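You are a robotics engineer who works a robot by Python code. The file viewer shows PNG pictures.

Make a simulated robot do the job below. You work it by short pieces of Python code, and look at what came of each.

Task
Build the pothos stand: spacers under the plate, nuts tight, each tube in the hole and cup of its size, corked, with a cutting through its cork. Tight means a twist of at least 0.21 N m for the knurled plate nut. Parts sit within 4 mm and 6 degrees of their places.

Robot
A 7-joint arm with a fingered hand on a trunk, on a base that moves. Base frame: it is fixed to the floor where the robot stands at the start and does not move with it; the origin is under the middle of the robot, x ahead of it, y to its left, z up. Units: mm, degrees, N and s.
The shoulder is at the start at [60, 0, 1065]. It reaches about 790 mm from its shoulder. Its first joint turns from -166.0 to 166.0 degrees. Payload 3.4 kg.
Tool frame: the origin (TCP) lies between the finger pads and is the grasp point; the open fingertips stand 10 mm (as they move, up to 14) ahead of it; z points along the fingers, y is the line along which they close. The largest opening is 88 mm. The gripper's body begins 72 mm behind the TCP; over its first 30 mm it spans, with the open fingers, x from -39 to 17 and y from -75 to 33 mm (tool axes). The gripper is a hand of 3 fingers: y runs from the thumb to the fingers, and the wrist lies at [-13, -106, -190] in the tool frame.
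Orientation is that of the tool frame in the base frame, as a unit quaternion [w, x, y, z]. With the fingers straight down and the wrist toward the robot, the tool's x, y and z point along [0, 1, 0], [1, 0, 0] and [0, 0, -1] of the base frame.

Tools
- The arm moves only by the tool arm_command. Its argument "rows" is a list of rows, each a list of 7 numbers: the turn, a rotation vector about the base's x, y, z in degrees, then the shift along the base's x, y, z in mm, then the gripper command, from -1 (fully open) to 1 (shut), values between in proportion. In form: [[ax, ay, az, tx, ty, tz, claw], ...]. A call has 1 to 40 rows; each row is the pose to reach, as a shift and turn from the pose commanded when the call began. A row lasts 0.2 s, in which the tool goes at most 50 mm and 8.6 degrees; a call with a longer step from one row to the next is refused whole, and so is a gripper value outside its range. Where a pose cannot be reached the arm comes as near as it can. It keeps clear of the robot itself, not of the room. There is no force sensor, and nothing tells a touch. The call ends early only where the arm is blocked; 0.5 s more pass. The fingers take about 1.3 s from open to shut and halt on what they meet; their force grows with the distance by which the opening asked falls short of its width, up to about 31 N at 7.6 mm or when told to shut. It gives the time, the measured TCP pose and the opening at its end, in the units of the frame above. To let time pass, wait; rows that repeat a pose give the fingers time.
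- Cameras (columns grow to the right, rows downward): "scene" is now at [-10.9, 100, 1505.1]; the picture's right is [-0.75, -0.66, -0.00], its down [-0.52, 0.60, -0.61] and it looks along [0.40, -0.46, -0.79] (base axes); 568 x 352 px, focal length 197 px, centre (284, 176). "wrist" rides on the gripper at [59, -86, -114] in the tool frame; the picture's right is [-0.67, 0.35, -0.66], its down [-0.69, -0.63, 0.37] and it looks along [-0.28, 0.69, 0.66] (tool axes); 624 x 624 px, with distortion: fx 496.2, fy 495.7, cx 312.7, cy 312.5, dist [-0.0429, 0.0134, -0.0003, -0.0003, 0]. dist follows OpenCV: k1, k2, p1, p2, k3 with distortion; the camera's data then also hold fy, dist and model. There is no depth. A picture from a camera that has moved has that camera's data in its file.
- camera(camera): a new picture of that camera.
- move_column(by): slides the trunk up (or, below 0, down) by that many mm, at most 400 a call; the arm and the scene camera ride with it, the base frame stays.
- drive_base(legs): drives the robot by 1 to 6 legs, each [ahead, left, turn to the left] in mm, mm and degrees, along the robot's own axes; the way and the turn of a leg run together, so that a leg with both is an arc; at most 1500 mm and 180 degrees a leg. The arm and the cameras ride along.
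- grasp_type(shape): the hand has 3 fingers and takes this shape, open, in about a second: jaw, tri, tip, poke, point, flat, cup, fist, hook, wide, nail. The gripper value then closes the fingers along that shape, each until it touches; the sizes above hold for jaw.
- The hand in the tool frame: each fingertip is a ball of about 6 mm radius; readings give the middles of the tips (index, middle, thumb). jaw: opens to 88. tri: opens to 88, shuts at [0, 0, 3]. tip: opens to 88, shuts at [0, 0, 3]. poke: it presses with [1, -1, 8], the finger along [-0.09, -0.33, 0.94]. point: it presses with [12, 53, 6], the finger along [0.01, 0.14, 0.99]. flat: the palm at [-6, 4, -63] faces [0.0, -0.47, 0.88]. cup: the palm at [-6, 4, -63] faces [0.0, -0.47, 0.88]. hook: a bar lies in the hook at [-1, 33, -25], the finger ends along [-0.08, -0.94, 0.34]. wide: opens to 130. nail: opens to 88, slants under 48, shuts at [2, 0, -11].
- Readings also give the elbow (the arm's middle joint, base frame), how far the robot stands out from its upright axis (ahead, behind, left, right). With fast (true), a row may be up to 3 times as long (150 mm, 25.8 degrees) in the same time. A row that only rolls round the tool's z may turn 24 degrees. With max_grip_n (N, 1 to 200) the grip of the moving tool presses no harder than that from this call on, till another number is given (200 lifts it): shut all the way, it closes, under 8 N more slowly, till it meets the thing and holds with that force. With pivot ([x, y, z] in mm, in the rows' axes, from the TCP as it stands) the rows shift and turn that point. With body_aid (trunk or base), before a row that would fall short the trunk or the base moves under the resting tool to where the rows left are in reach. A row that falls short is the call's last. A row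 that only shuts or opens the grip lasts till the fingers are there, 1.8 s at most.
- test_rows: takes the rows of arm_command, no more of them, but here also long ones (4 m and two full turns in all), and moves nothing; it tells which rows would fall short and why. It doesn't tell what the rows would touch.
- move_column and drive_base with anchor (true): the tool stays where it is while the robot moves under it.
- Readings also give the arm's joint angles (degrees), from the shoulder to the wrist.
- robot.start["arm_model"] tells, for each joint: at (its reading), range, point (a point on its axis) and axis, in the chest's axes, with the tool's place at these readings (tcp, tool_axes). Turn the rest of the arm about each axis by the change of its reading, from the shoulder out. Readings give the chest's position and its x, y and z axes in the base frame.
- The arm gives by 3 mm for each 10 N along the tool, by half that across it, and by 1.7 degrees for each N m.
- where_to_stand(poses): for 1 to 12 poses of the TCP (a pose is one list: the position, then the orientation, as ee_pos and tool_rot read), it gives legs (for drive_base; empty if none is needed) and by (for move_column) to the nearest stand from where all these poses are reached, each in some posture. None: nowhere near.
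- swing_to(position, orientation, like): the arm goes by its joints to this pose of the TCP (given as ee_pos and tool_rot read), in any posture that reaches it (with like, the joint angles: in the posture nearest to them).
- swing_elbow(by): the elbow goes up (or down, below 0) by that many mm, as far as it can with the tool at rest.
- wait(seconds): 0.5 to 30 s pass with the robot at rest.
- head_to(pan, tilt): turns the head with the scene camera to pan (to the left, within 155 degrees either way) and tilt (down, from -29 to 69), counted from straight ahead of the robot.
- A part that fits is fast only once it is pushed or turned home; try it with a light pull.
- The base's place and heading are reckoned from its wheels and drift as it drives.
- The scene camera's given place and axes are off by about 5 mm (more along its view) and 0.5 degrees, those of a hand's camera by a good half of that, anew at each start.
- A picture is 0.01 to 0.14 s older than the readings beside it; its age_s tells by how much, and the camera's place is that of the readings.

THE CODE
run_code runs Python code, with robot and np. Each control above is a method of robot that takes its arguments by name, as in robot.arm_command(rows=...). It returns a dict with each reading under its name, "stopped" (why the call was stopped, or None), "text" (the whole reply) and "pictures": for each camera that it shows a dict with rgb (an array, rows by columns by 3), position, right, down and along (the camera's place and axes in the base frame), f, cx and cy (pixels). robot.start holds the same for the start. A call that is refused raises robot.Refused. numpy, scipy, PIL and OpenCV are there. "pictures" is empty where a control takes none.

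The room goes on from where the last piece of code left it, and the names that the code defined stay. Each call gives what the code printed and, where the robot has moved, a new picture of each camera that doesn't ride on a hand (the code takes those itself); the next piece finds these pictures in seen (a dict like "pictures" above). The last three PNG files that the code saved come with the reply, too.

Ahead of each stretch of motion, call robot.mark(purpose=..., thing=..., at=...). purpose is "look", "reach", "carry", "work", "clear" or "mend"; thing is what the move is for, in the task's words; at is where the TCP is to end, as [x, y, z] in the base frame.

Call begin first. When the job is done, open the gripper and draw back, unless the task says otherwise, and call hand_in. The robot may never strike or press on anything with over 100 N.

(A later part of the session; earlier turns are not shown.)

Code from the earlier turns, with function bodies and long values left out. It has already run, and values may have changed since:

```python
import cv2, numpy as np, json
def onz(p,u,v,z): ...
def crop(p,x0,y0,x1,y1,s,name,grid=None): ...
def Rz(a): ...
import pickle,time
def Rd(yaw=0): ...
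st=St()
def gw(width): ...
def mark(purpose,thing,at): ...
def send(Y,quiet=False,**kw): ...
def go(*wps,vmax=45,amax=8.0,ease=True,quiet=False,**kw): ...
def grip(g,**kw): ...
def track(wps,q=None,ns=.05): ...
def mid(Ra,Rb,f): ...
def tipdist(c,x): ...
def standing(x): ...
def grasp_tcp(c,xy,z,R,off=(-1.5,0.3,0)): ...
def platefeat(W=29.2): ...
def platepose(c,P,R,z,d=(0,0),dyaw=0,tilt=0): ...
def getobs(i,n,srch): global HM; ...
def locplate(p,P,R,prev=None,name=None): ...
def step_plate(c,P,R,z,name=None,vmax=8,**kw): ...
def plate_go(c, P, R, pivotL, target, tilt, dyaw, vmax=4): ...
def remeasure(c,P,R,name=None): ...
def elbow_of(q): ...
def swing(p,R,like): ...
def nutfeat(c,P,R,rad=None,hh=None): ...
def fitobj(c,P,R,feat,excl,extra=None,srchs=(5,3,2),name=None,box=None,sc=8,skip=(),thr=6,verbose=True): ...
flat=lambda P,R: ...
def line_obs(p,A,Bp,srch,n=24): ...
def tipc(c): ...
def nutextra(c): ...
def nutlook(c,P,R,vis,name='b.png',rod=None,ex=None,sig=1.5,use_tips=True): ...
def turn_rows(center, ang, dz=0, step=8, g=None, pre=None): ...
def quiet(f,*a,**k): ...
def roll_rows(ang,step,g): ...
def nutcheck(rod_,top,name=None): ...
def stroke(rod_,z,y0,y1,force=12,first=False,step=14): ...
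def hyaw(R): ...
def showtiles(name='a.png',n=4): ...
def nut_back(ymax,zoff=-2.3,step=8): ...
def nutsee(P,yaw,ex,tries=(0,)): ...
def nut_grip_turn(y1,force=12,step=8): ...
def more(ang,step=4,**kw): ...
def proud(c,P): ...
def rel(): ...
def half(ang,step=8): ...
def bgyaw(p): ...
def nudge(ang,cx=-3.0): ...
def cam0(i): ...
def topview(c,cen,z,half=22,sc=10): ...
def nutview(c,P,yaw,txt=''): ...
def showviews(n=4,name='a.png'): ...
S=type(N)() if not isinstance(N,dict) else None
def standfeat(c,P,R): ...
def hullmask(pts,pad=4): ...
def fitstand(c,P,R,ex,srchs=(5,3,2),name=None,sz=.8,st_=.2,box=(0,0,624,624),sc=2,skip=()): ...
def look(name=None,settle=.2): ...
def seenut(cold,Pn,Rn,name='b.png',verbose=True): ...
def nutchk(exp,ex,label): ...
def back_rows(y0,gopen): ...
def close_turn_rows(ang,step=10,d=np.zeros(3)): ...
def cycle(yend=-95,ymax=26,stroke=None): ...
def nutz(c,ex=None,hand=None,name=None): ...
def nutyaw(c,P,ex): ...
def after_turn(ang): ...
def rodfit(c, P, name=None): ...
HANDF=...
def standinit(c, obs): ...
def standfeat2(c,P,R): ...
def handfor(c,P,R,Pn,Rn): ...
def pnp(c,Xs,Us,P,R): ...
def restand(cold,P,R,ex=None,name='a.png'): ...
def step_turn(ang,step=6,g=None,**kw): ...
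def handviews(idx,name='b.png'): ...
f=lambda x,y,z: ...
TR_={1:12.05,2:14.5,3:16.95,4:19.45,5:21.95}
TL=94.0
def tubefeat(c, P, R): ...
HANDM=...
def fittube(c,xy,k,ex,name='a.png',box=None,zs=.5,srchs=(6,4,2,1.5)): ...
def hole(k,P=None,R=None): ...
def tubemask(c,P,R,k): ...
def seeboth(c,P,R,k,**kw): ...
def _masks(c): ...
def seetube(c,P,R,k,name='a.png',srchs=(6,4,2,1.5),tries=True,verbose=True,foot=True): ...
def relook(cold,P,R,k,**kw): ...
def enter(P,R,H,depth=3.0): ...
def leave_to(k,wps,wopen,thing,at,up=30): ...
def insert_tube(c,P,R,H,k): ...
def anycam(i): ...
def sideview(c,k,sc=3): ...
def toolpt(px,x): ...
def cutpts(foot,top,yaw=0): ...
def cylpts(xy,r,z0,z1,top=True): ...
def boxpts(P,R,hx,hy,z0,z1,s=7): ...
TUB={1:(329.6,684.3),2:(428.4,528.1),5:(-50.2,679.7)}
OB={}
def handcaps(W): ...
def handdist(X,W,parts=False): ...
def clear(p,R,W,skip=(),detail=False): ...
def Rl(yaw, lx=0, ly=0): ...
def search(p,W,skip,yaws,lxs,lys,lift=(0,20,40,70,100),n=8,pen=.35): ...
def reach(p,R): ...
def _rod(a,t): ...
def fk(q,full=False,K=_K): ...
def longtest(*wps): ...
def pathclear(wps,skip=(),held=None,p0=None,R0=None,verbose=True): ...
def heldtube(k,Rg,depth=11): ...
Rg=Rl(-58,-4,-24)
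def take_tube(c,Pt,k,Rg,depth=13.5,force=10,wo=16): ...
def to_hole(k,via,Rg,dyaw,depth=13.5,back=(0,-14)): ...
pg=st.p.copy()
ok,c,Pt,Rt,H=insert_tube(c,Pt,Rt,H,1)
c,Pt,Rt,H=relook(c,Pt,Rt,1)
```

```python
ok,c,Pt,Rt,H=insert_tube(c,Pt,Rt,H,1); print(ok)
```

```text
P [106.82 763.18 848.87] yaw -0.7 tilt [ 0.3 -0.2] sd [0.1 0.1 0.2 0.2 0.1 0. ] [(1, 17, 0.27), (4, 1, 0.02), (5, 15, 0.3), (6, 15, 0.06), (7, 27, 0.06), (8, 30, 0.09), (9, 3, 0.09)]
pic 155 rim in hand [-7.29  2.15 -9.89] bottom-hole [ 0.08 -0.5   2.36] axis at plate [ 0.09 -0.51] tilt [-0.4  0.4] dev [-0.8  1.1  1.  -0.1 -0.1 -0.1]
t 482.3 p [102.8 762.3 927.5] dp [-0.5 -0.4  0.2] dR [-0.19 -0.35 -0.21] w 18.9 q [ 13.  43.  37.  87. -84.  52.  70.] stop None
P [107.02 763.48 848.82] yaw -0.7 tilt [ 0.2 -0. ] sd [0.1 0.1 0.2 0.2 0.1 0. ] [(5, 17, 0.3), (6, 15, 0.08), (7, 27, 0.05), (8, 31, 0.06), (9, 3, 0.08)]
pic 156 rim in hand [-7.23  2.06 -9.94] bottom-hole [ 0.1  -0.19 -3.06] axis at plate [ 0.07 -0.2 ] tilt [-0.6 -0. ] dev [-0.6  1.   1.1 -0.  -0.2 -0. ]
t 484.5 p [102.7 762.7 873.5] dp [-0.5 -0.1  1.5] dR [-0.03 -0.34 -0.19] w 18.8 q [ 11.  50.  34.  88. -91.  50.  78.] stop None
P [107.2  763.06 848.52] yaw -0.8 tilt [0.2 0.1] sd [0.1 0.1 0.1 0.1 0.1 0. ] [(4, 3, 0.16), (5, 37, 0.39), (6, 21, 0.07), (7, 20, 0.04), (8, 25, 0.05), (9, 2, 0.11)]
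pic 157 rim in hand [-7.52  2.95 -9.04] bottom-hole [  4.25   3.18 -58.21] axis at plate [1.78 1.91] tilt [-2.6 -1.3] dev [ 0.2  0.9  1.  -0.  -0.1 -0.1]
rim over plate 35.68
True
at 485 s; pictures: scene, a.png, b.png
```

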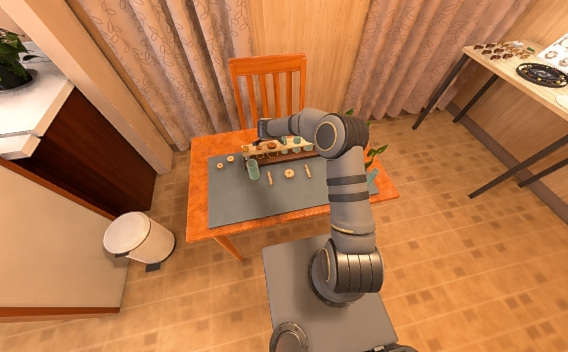

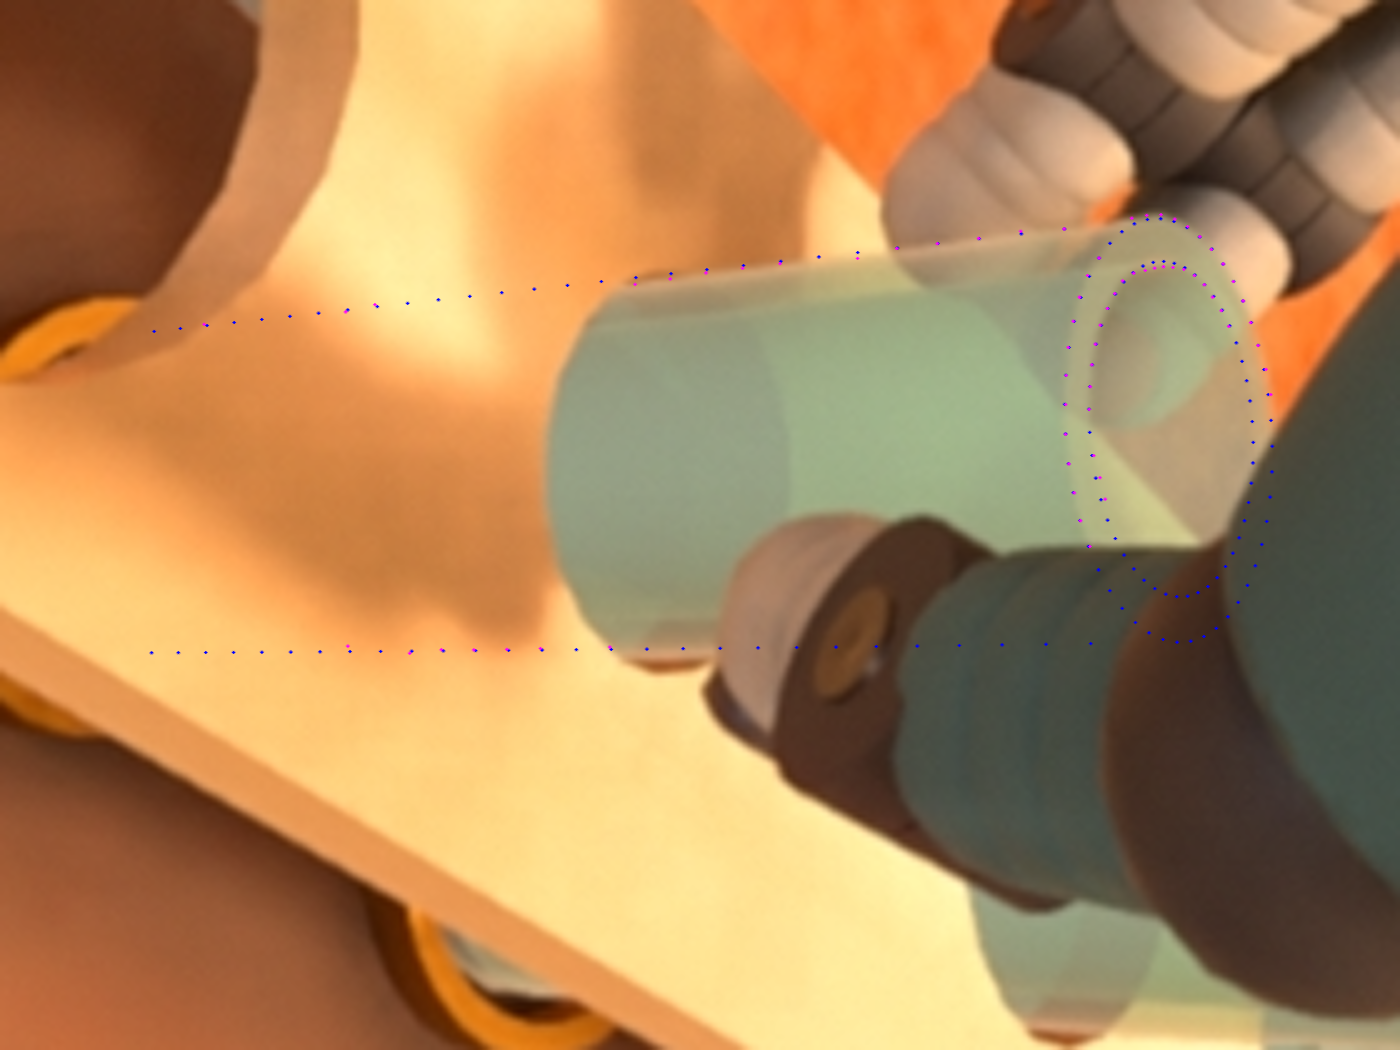

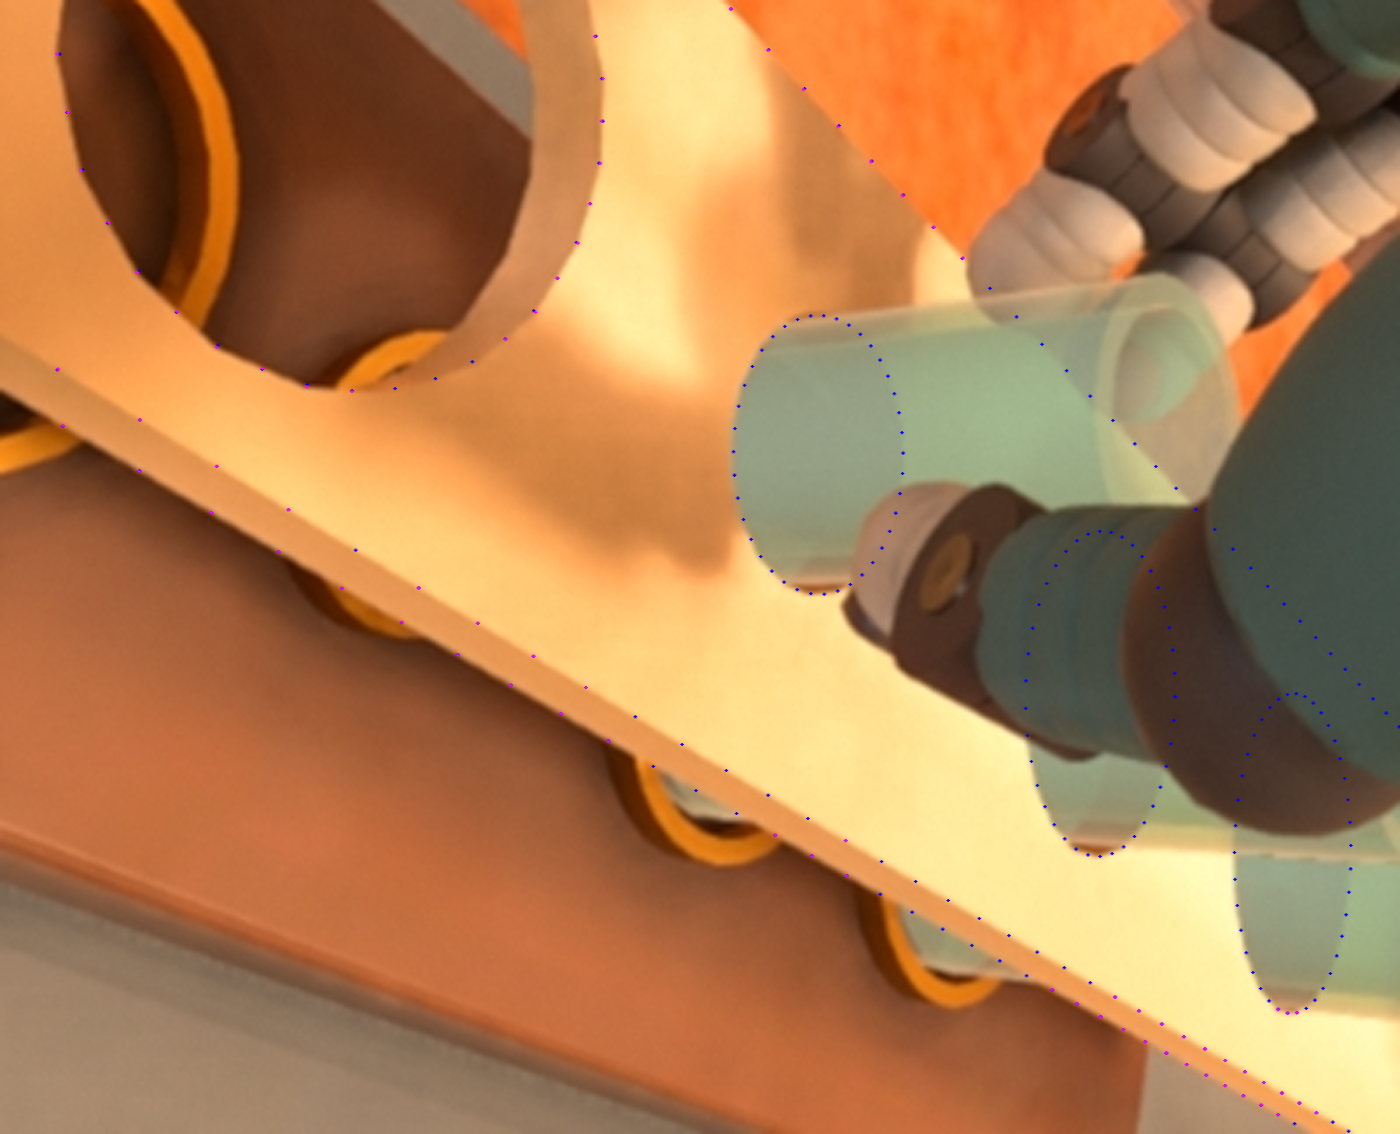

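```python
OB['t1']=cylpts(hole(1),TR_[1],848,885,False); TUB[5]=(-49.5,678.5)
print([(y,clear(np.array([*TUB[5],845.]),Rd(y),68,('t5',),True)) for y in (0,20,30,40,50)])
Rg=Rd(35)
w1=[(st.p+[0,0,28],st.R,gw(46)),((50,730,912),mid(st.R,Rg,.5),gw(62)),((-35,684,900),Rg,gw(72)),((TUB[5][0]-1,TUB[5][1]-1,884),Rg,gw(72))]
pathclear(w1[1:],p0=w1[0][0],R0=st.R); print(track(w1)[-1].round(0))
mark('clear','tube 1',st.p+[0,0,30]); grip(gw(42),quiet=True); S.placed[1]=True
mark('reach','tube 5',[*TUB[5],846]); go(*w1,vmax=38)
c=look('w.png'); Pt,Rt=fittube(c,TUB[5],5,[HANDM,HANDF],zs=1,srchs=(8,5,3,2,1.5))
```

```text
[(0, (5.8, 'plate', 'mmid')), (20, (5.6, 'plate', 'mmid')), (30, (7.6, 'plate', 'mmid')), (40, (10.7, 'plate', 'mmid')), (50, (15.0, 'plate', 'mmid'))]
hand (7.7, 't1', 'itip', [98.0, 760.0, 902.0]) | held None
[ 30.  46.  57. 105. -68.  20.  29.   0.]
t 488.5 p [-51.4 676.8 884.1] dp [-0.9 -0.7  0.1] dR [0.17 0.19 0.08] w 71.4 q [ 30.  47.  57. 105. -69.  20.  30.] stop None
P [-50.85 679.54 857.07] yaw -0.0 tilt [-0.1 -0.1] sd [0.  0.1 0.1 0.  0.  0.6] [(0, 38, 0.13), (1, 40, 0.12), (2, 48, 0.05), (3, 24, 0.22)]
at 488 s; pictures: scene, w.png, a.png
```

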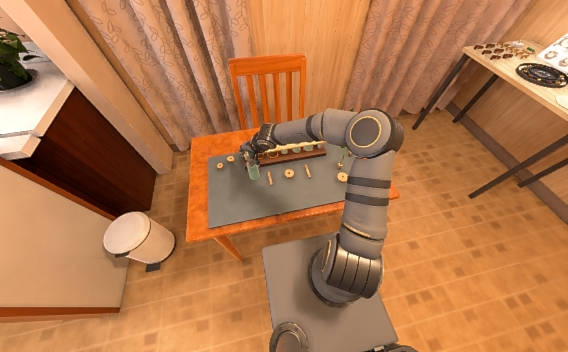

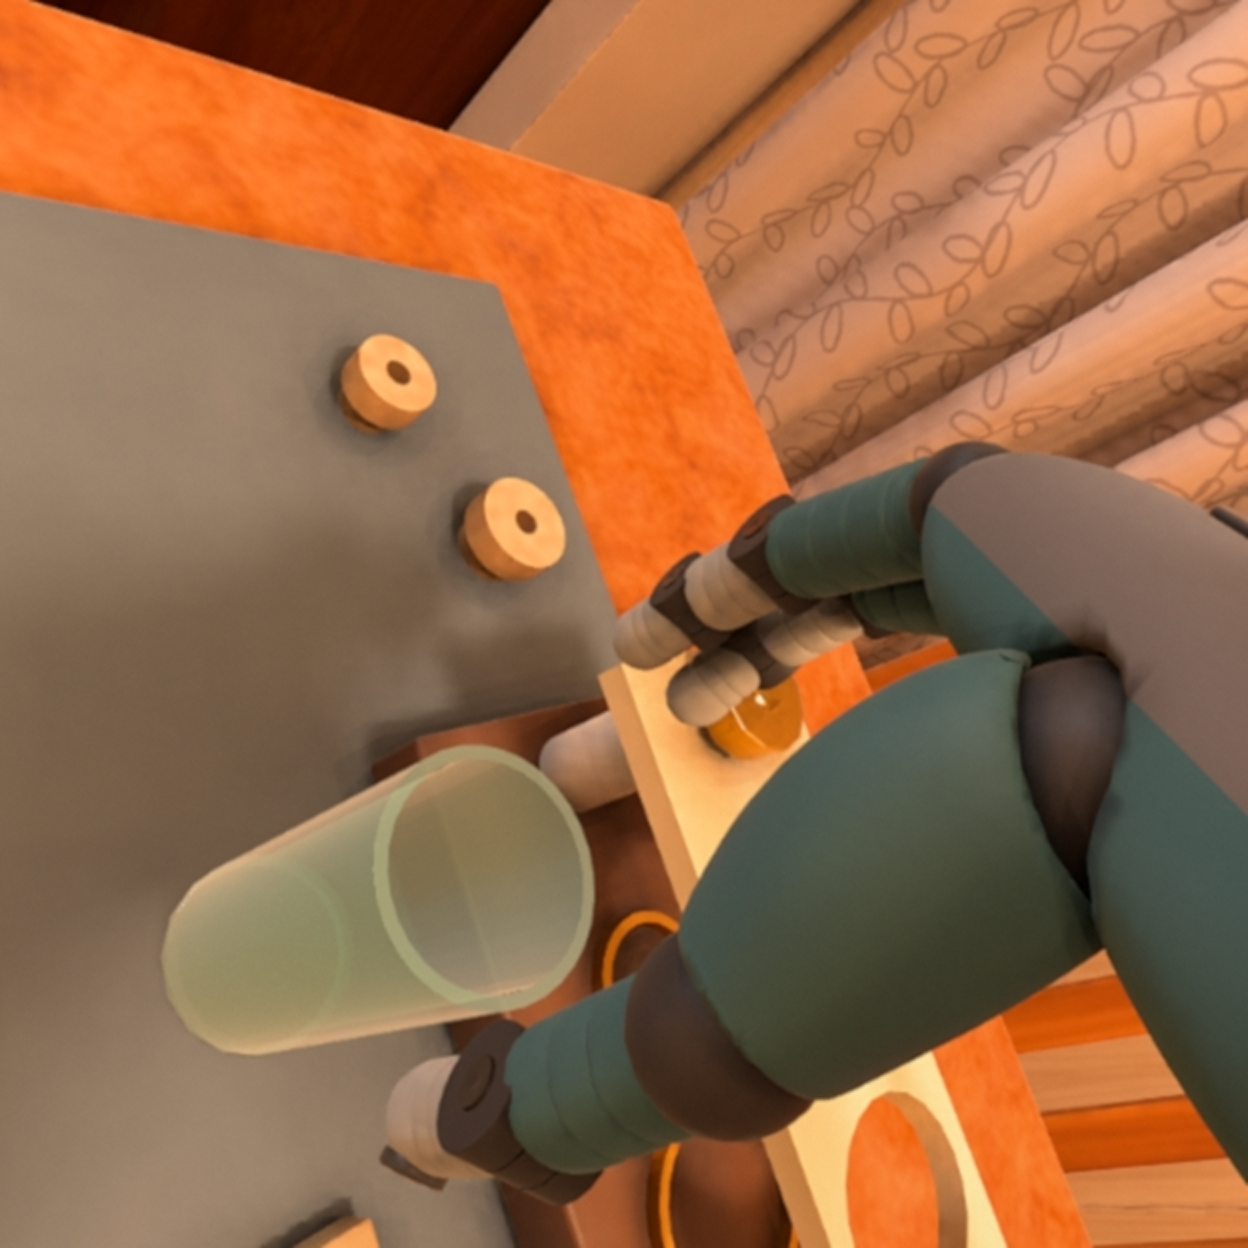

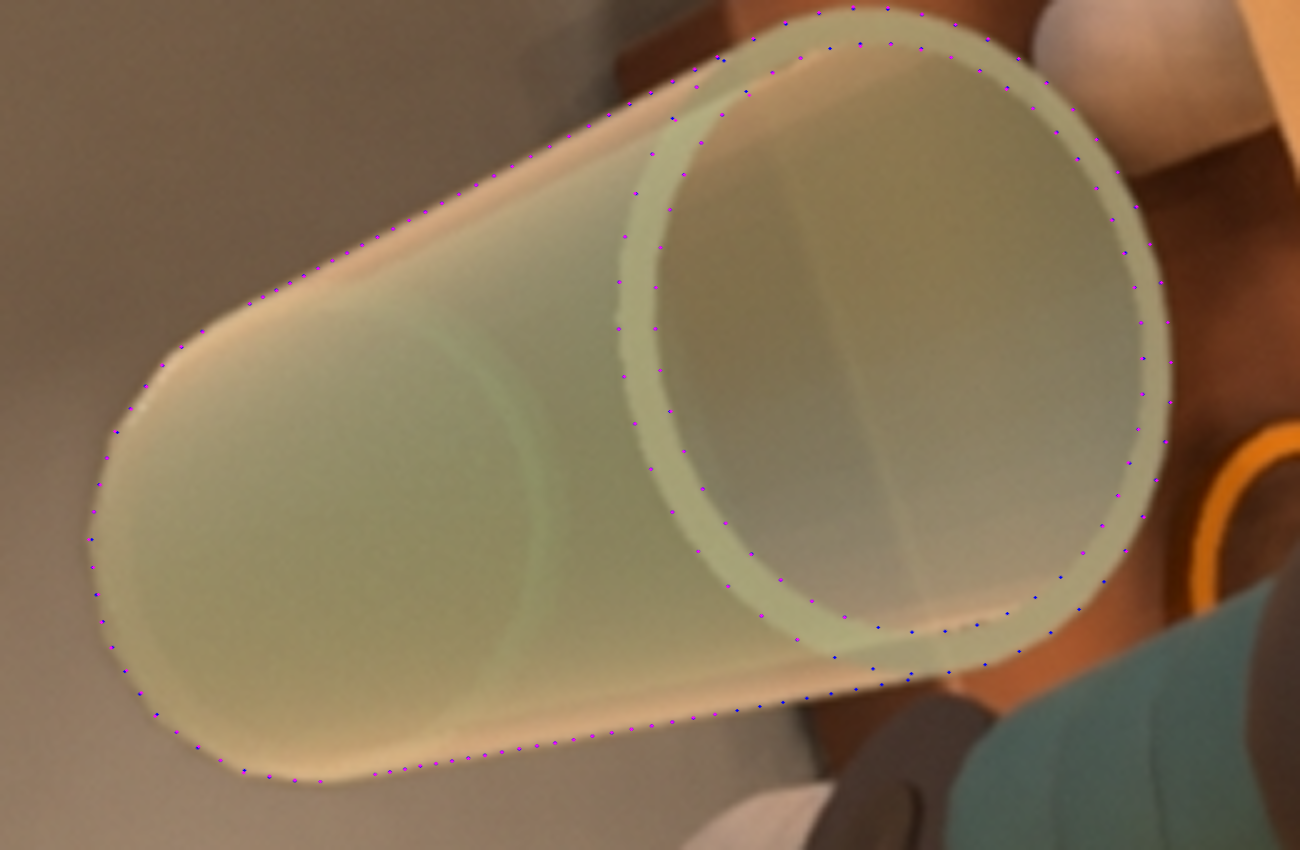

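```python
cL=c; print('corks',onz(c,199,186,783.5),onz(c,263,260.5,783.5))
ok=take_tube(c,Pt,5,Rg); print(ok); pg=st.p.copy()
if ok:
    c,Pt,Rt,H=to_hole(5,[(pg+[0,0,40],Rg),(pg+[28,10,100],Rz(-15)@Rg)],Rg,-42,back=(-10,-18))
    if np.linalg.norm((Pt-TL*Rt[:,2]-H)[:2])<8 and fitobj.cost<1.2:
        ok,c,Pt,Rt,H=insert_tube(c,Pt,Rt,H,5); print(ok)
```

```text
corks [-196.20377397  758.6290921   783.5       ] [-145.65852679  788.11213531  783.5       ]
t 489.8 p [-52.2 678.1 845.2] dp [-0.9 -1.  -0.4] dR [0.17 0.19 0.01] w 56.9 q [ 24.  49.  49. 105. -78.  15.  39.] stop None
t 491.1 p [-52.3 678.2 845.4] dp [-1.  -0.9 -0.2] dR [0.17 0.19 0.08] w 37.4 q [ 24.  49.  49. 105. -78.  15.  39.] stop None
[[5.3, 25.3, 2.8], [-9.0, 25.9, 2.9], [0.2, -25.1, 2.2]]
True
t 493.6 p [ 48.2 765.5 940.6] dp [-0.2  1.   0.3] dR [ 0.16  0.02 -0.  ] w 37.3 q [ 22.  42.  45.  88. -68.  38.  60.] stop None
[[5.3, 25.3, 2.8], [-9.0, 25.9, 2.9], [0.1, -24.1, 1.5]] 37.3
P [ 50.39 766.28 952.69] yaw 0.0 tilt [-0.6  0.8] sd [0.1 0.2 0.2 0.1 0.  0.6] [(0, 18, 0.09), (1, 19, 0.08), (2, 41, 0.16), (3, 24, 0.25)]
P [107.78 763.07 849.55] yaw -0.8 tilt [ 0.1 -0. ] sd [0.1 0.1 0.3 0.2 0.2 0.1] [(2, 28, 0.4), (5, 18, 0.3), (6, 15, 0.06), (7, 19, 0.07), (8, 20, 0.12)]
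pic 159 rim in hand [ -2.34   1.16 -12.15] bottom-hole [1.51 1.07 9.06] axis at plate [1.61 0.94] tilt [-0.7  0.9] dev [-0.9  1.4  0.3  0.3  0.1 -0.1]
P [107.47 763.09 849.25] yaw -0.7 tilt [0.1 0. ] sd [0.1 0.1 0.3 0.2 0.2 0.1] [(8, 20, 0.05), (2, 33, 0.22), (6, 15, 0.07), (7, 19, 0.07)]
pic 160 rim in hand [ -2.46   1.38 -11.72] bottom-hole [-0.76 -1.17  1.56] axis at plate [-0.77 -1.19] tilt [0.2 0.5] dev [-1.8  1.1 -0.   0.1  0.   0.1]
t 495.5 p [ 47.7 763.1 930.1] dp [-0.5  0.1  1.1] dR [ 0.07 -0.   -0.01] w 37.3 q [ 22.  42.  44.  90. -70.  35.  63.] stop None
P [107.86 762.38 849.22] yaw -0.8 tilt [0.1 0. ] sd [0.1 0.1 0.3 0.2 0.2 0.1] [(2, 30, 0.24), (5, 6, 0.28), (6, 15, 0.05), (7, 20, 0.05), (8, 19, 0.05)]
pic 161 rim in hand [ -2.34   1.15 -12.14] bottom-hole [ 0.81  0.71 -1.09] axis at plate [0.81 0.71] tilt [-0.   0.2] dev [0.6 1.1 1.6 0.1 0.1 0. ]
not entered
False
at 496 s; pictures: scene, w.png, a.png, b.png
```

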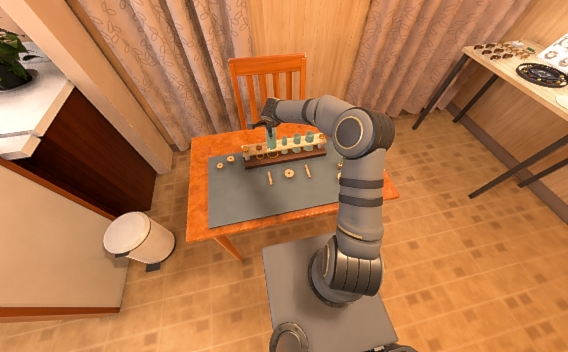

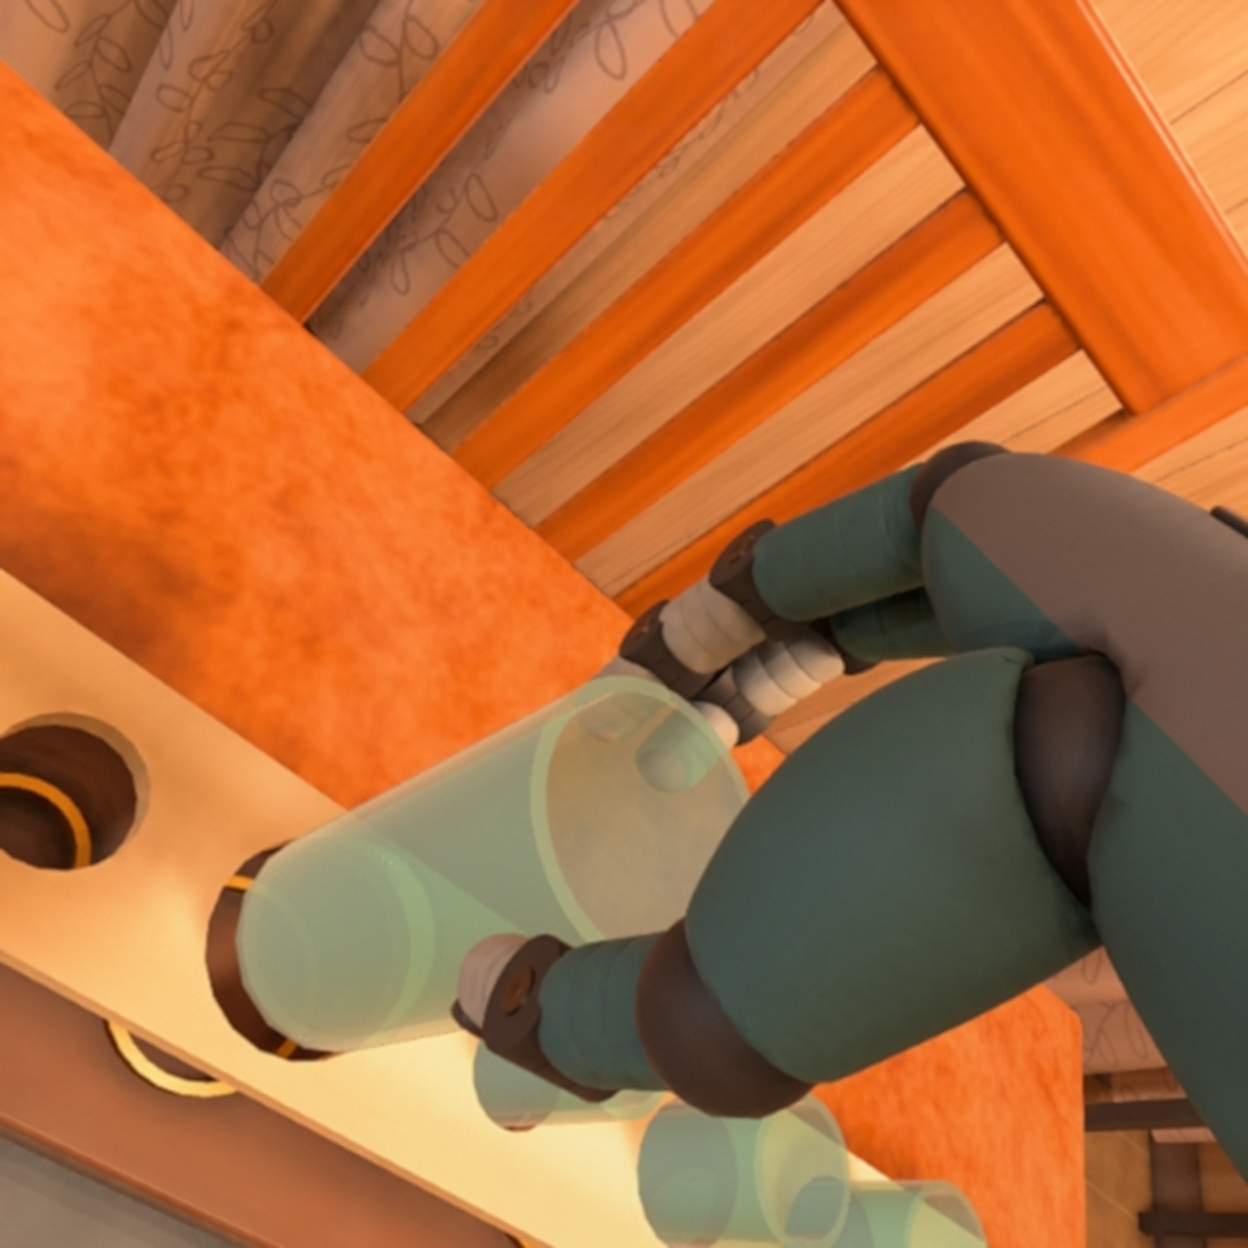

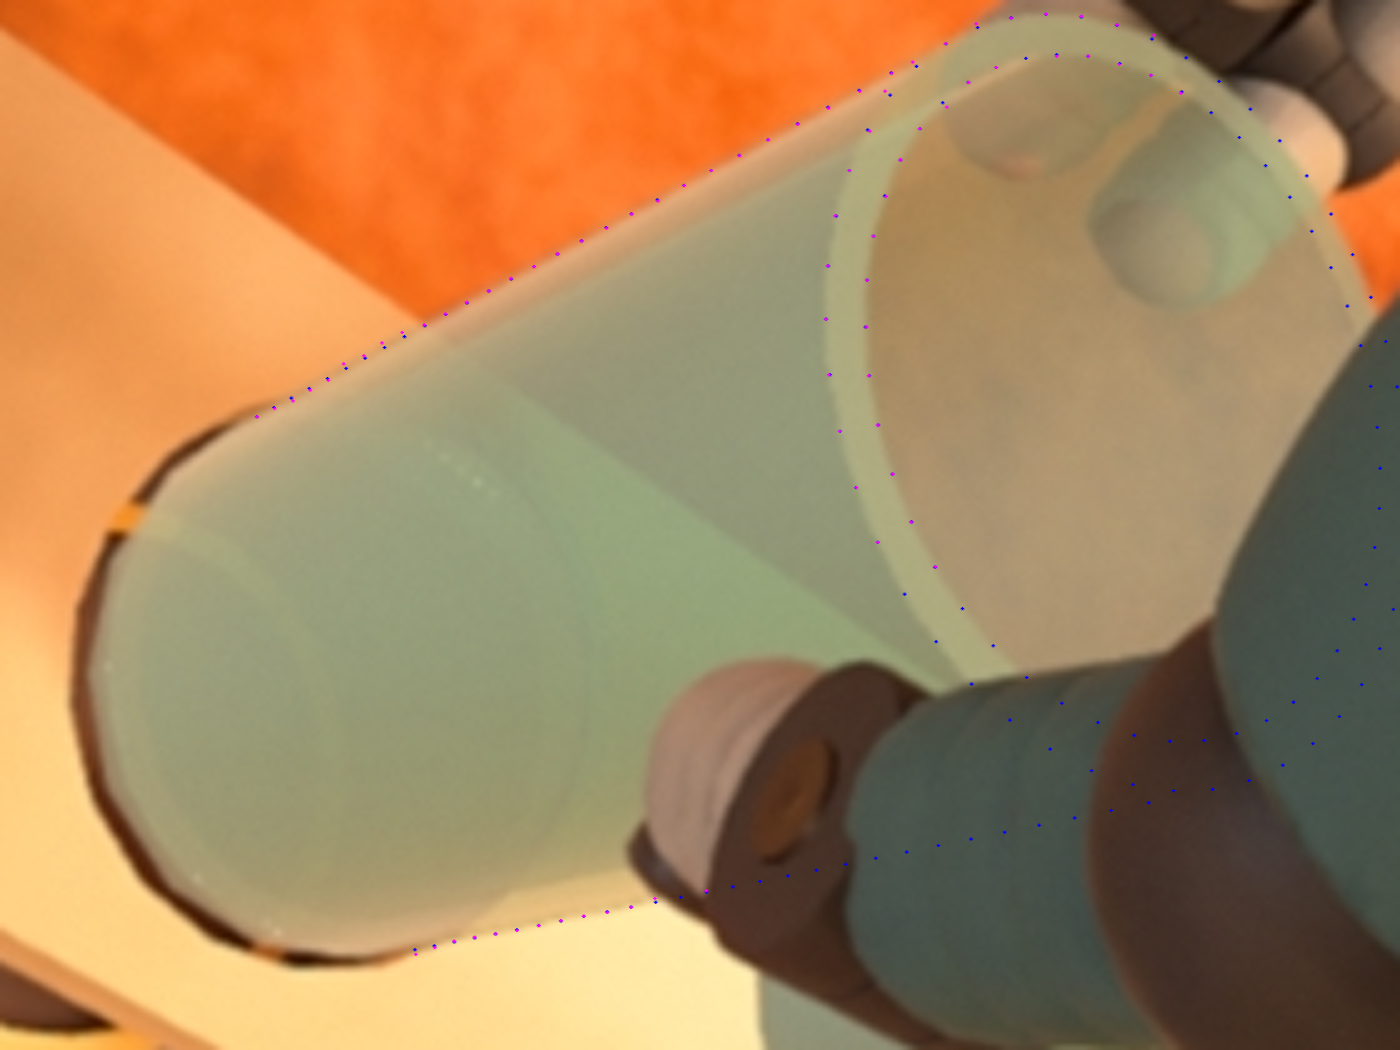

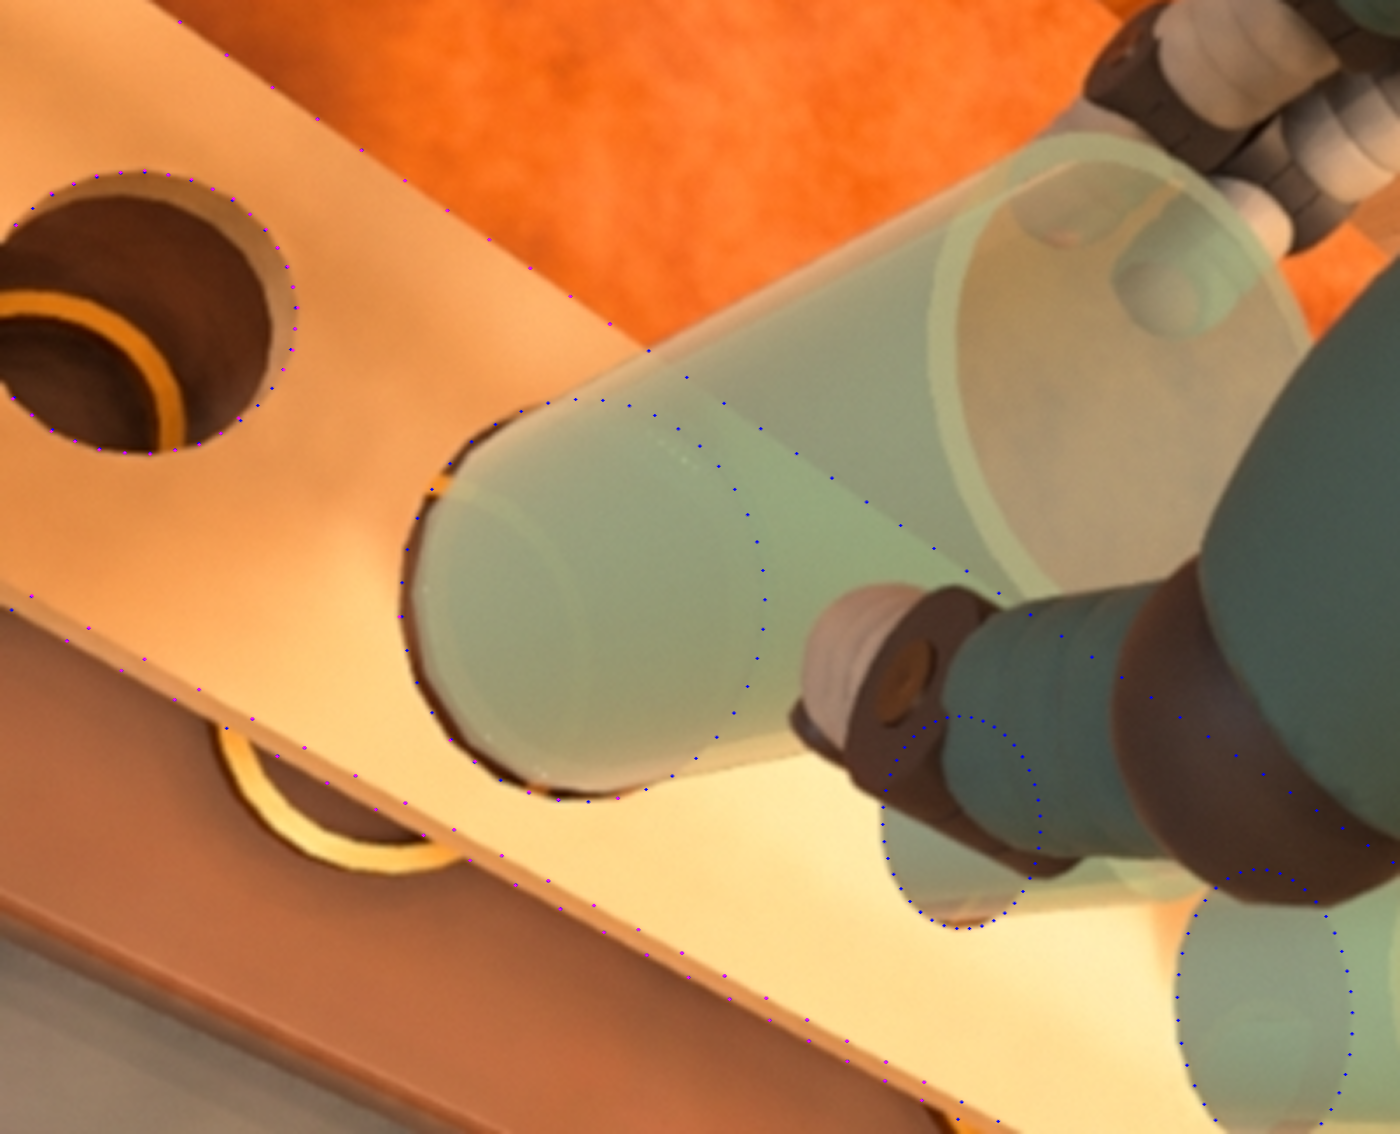

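```python
import inspect
print(vars(st).keys())
cn=look('w.png'); 
```

```text
dict_keys(['r', 'p', 'R', 'g', 'open'])
at 496 s; pictures: w.png
```

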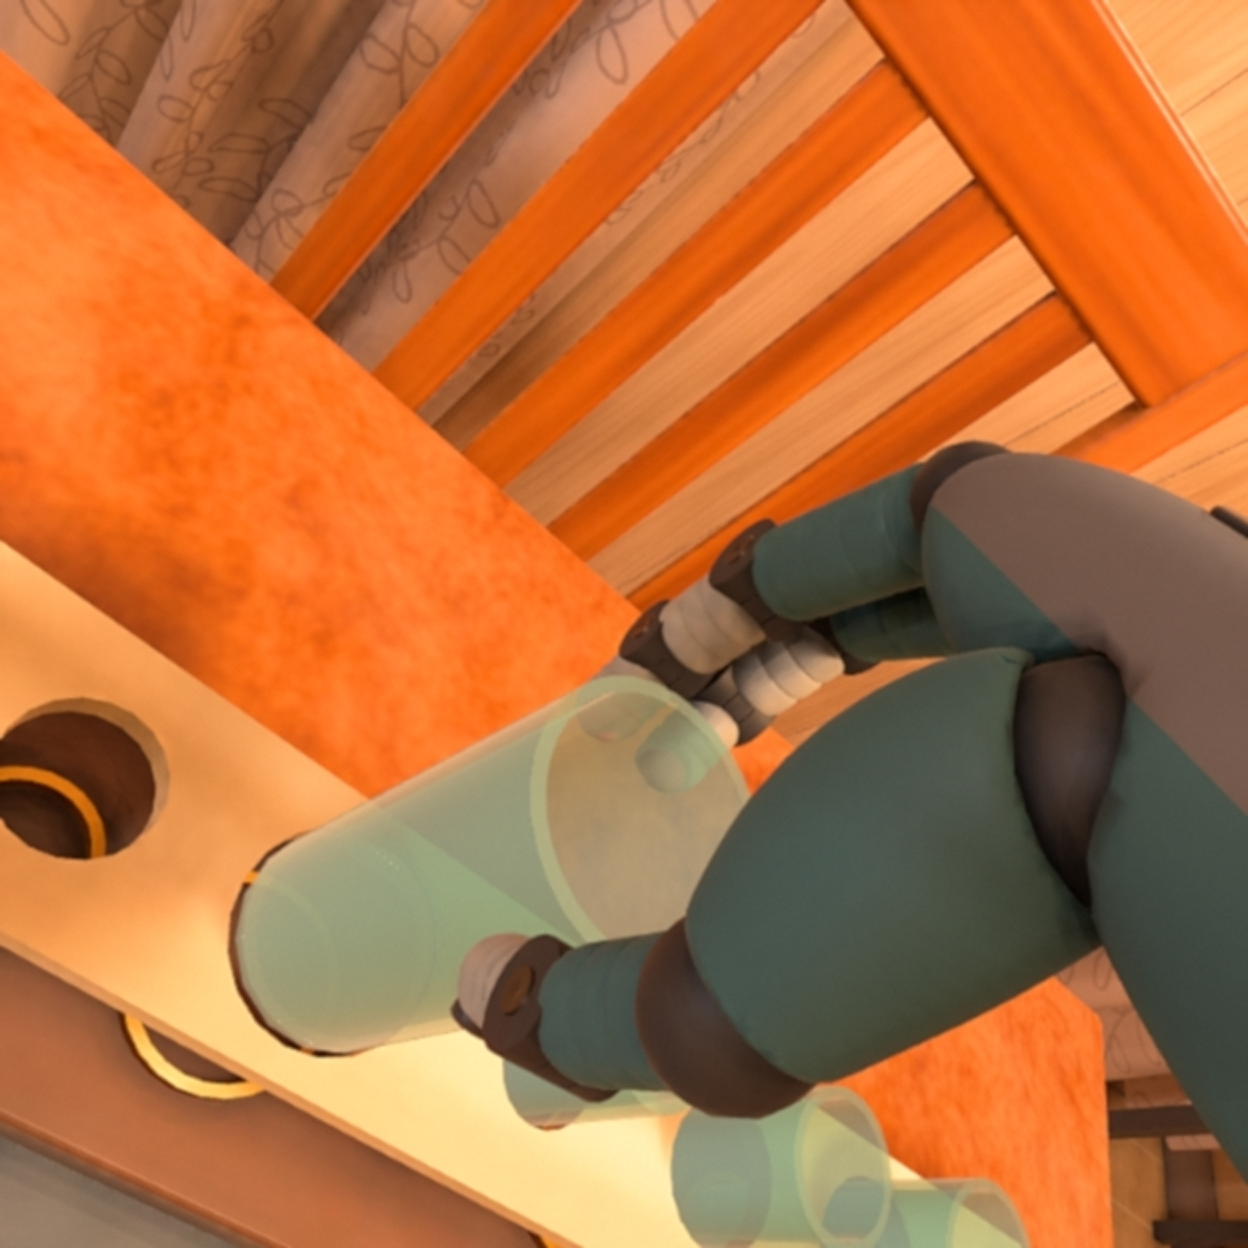

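```python
c,Pt,Rt,H=relook(c,Pt,Rt,5)
print(st.p,c['t'],st.p-c['t'])
crop(c,(100,390,230,540),8,'w.png') if False else None
```

```text
P [ 51.19 764.68 941.26] yaw 0.0 tilt [0.6 1. ] sd [0.1 0.2 0.3 0.1 0.1 0.6] [(0, 17, 0.34), (1, 19, 0.2), (2, 41, 0.24), (3, 22, 0.3)]
P [107.88 762.37 849.29] yaw -0.8 tilt [0.1 0. ] sd [0.1 0.1 0.3 0.2 0.2 0.1] [(2, 30, 0.23), (5, 1, 0.06), (6, 15, 0.07), (7, 20, 0.07), (8, 19, 0.05)]
pic 163 rim in hand [ -2.6    1.67 -11.19] bottom-hole [ 0.18 -0.09 -2.08] axis at plate [ 0.2  -0.06] tilt [0.6 0.9] dev [0.6 1.1 1.6 0.1 0.1 0. ]
[ 48.25179802 763.06048528 929.01021274] [ 48.27739799 763.50811911 930.08146142] [-0.02559997 -0.44763383 -1.07124869]
at 496 s; pictures: a.png, b.png
```

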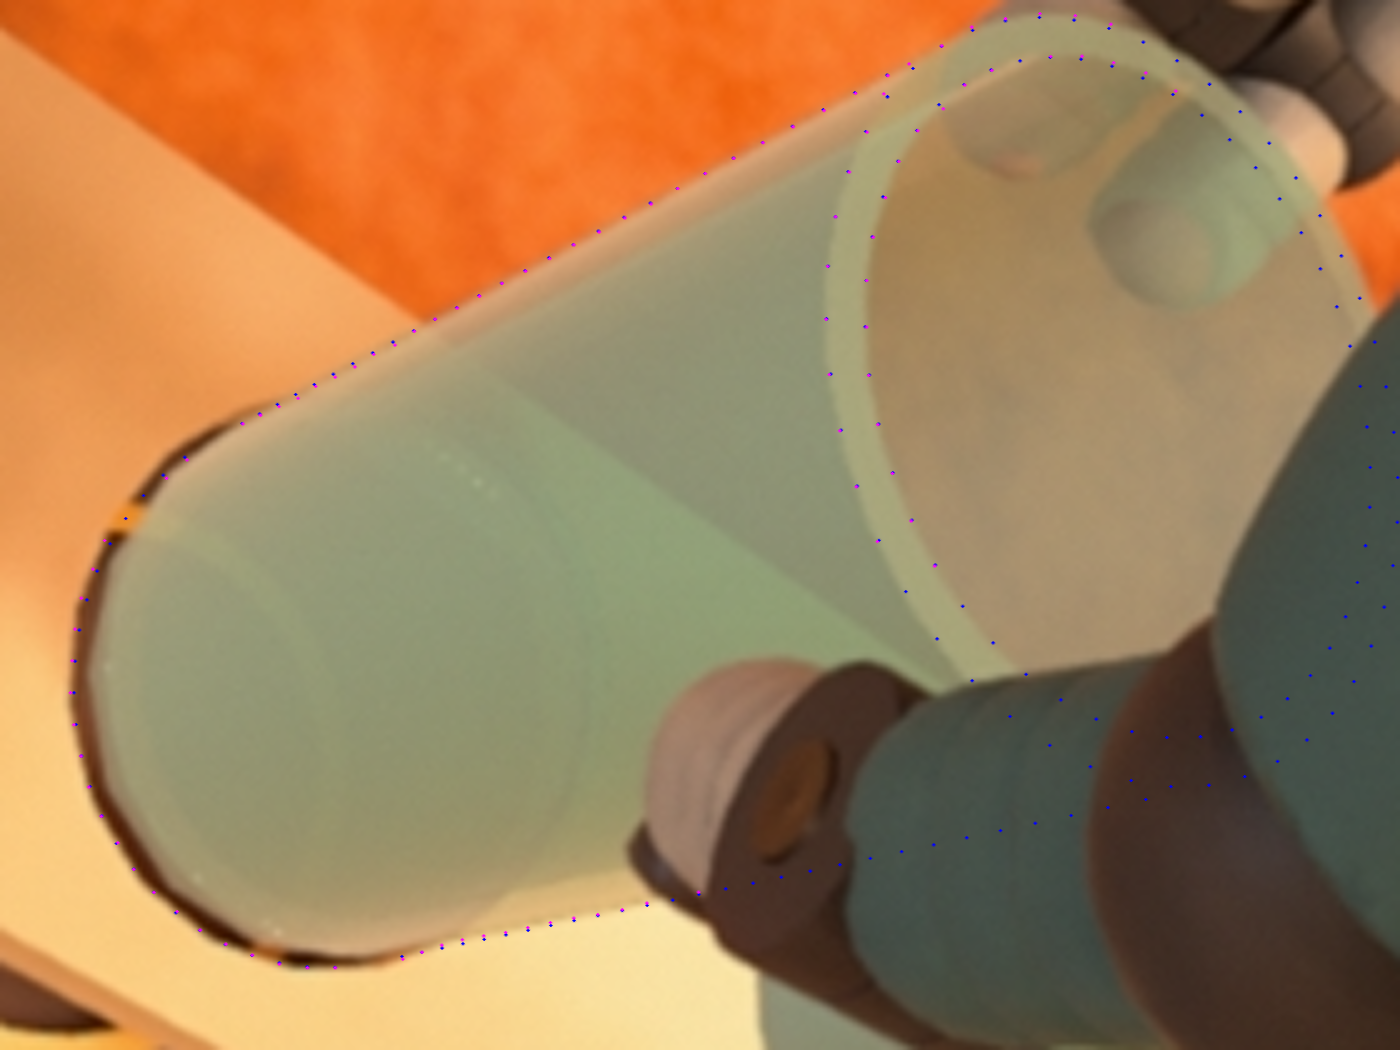

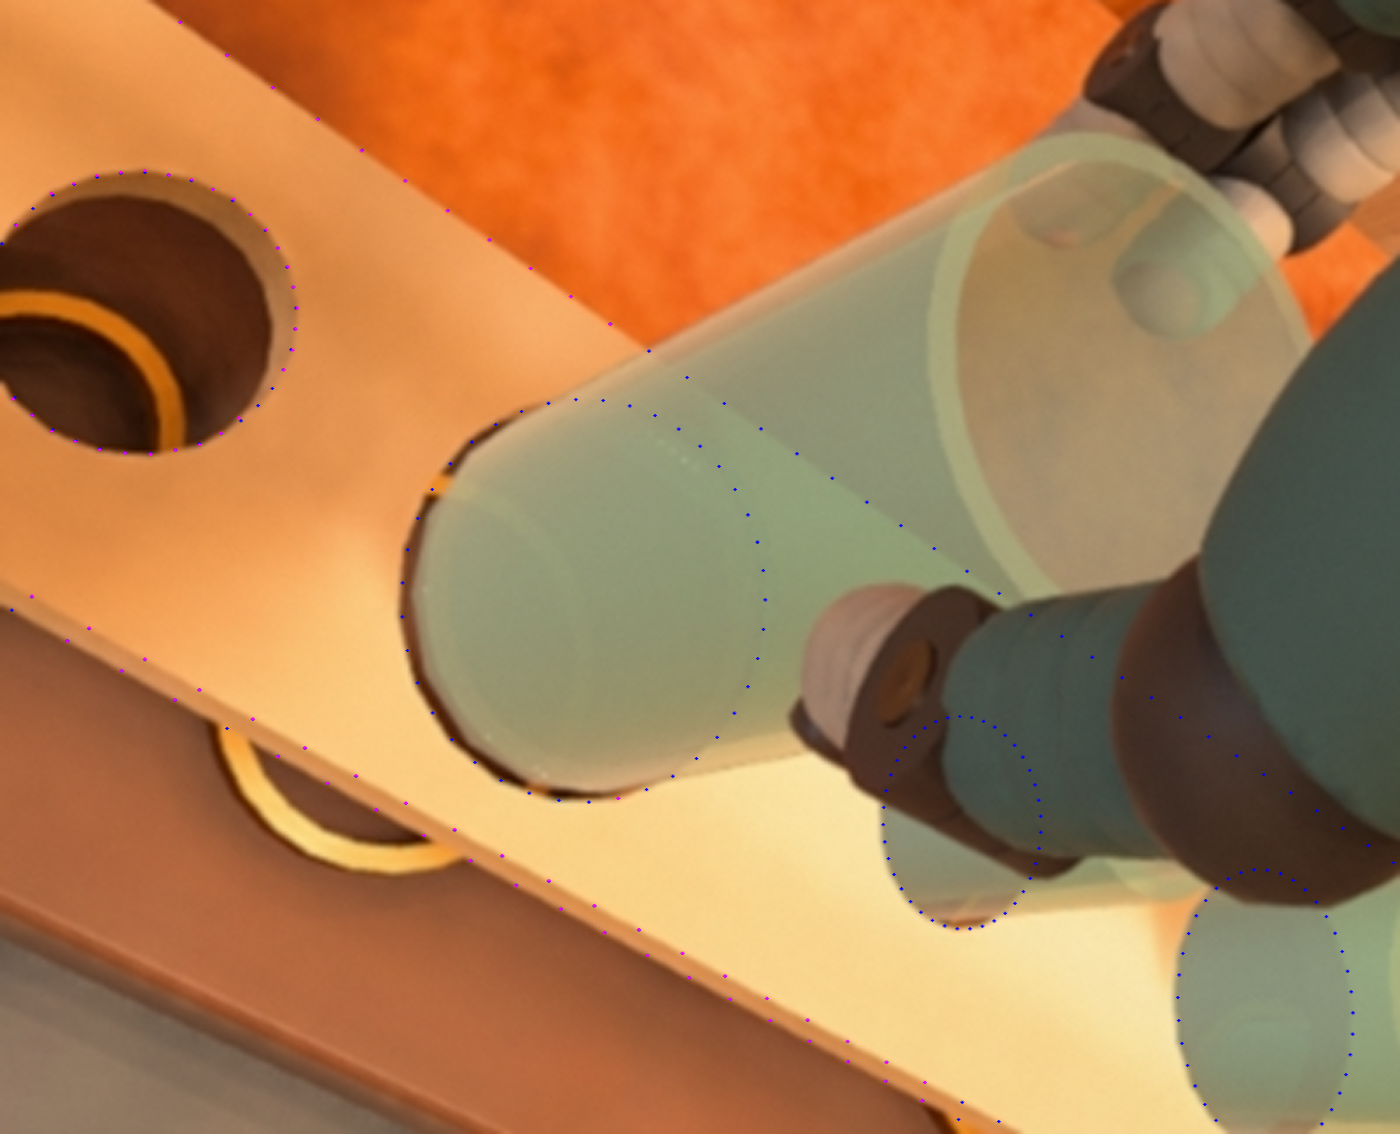

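```python
mark('carry','tube 5',st.p+[-.6,-.8,-56])
g=st.g
send(np.array([[0,0,0,0,0,1.5,g],[0,0,0,-.6,-.85,2.4,g]]))
cn=look()
crop(cn,100,390,230,540,8,'w.png')
c,Pt,Rt,H=relook(c,Pt,Rt,5,foot=False)
```

```text
t 496.5 p [ 46.5 762.1 932.6] dp [-1.1 -0.1  1.2] dR [ 0.07 -0.   -0.01] w 37.3 q [ 22.  42.  44.  90. -69.  35.  63.] stop None
P [ 49.59 763.62 944.63] yaw 0.1 tilt [-0.   0.1] sd [0.1 0.2 0.3 0.1 0.1 0.6] [(0, 18, 0.09), (1, 19, 0.05), (2, 41, 0.12)]
P [107.66 762.77 849.92] yaw -0.7 tilt [0.1 0. ] sd [0.1 0.1 0.3 0.2 0.1 0.1] [(2, 33, 0.21), (5, 2, 0.05), (6, 16, 0.07), (7, 19, 0.08), (8, 20, 0.05)]
pic 165 rim in hand [ -2.36   1.19 -12.12] bottom-hole [-0.13 -0.08  0.63] axis at plate [-0.13 -0.08] tilt [-0.1  0.1] dev [-0.6  1.9  1.6  0.2  0.   0.1]
at 496 s; pictures: scene, w.png, a.png, b.png
```

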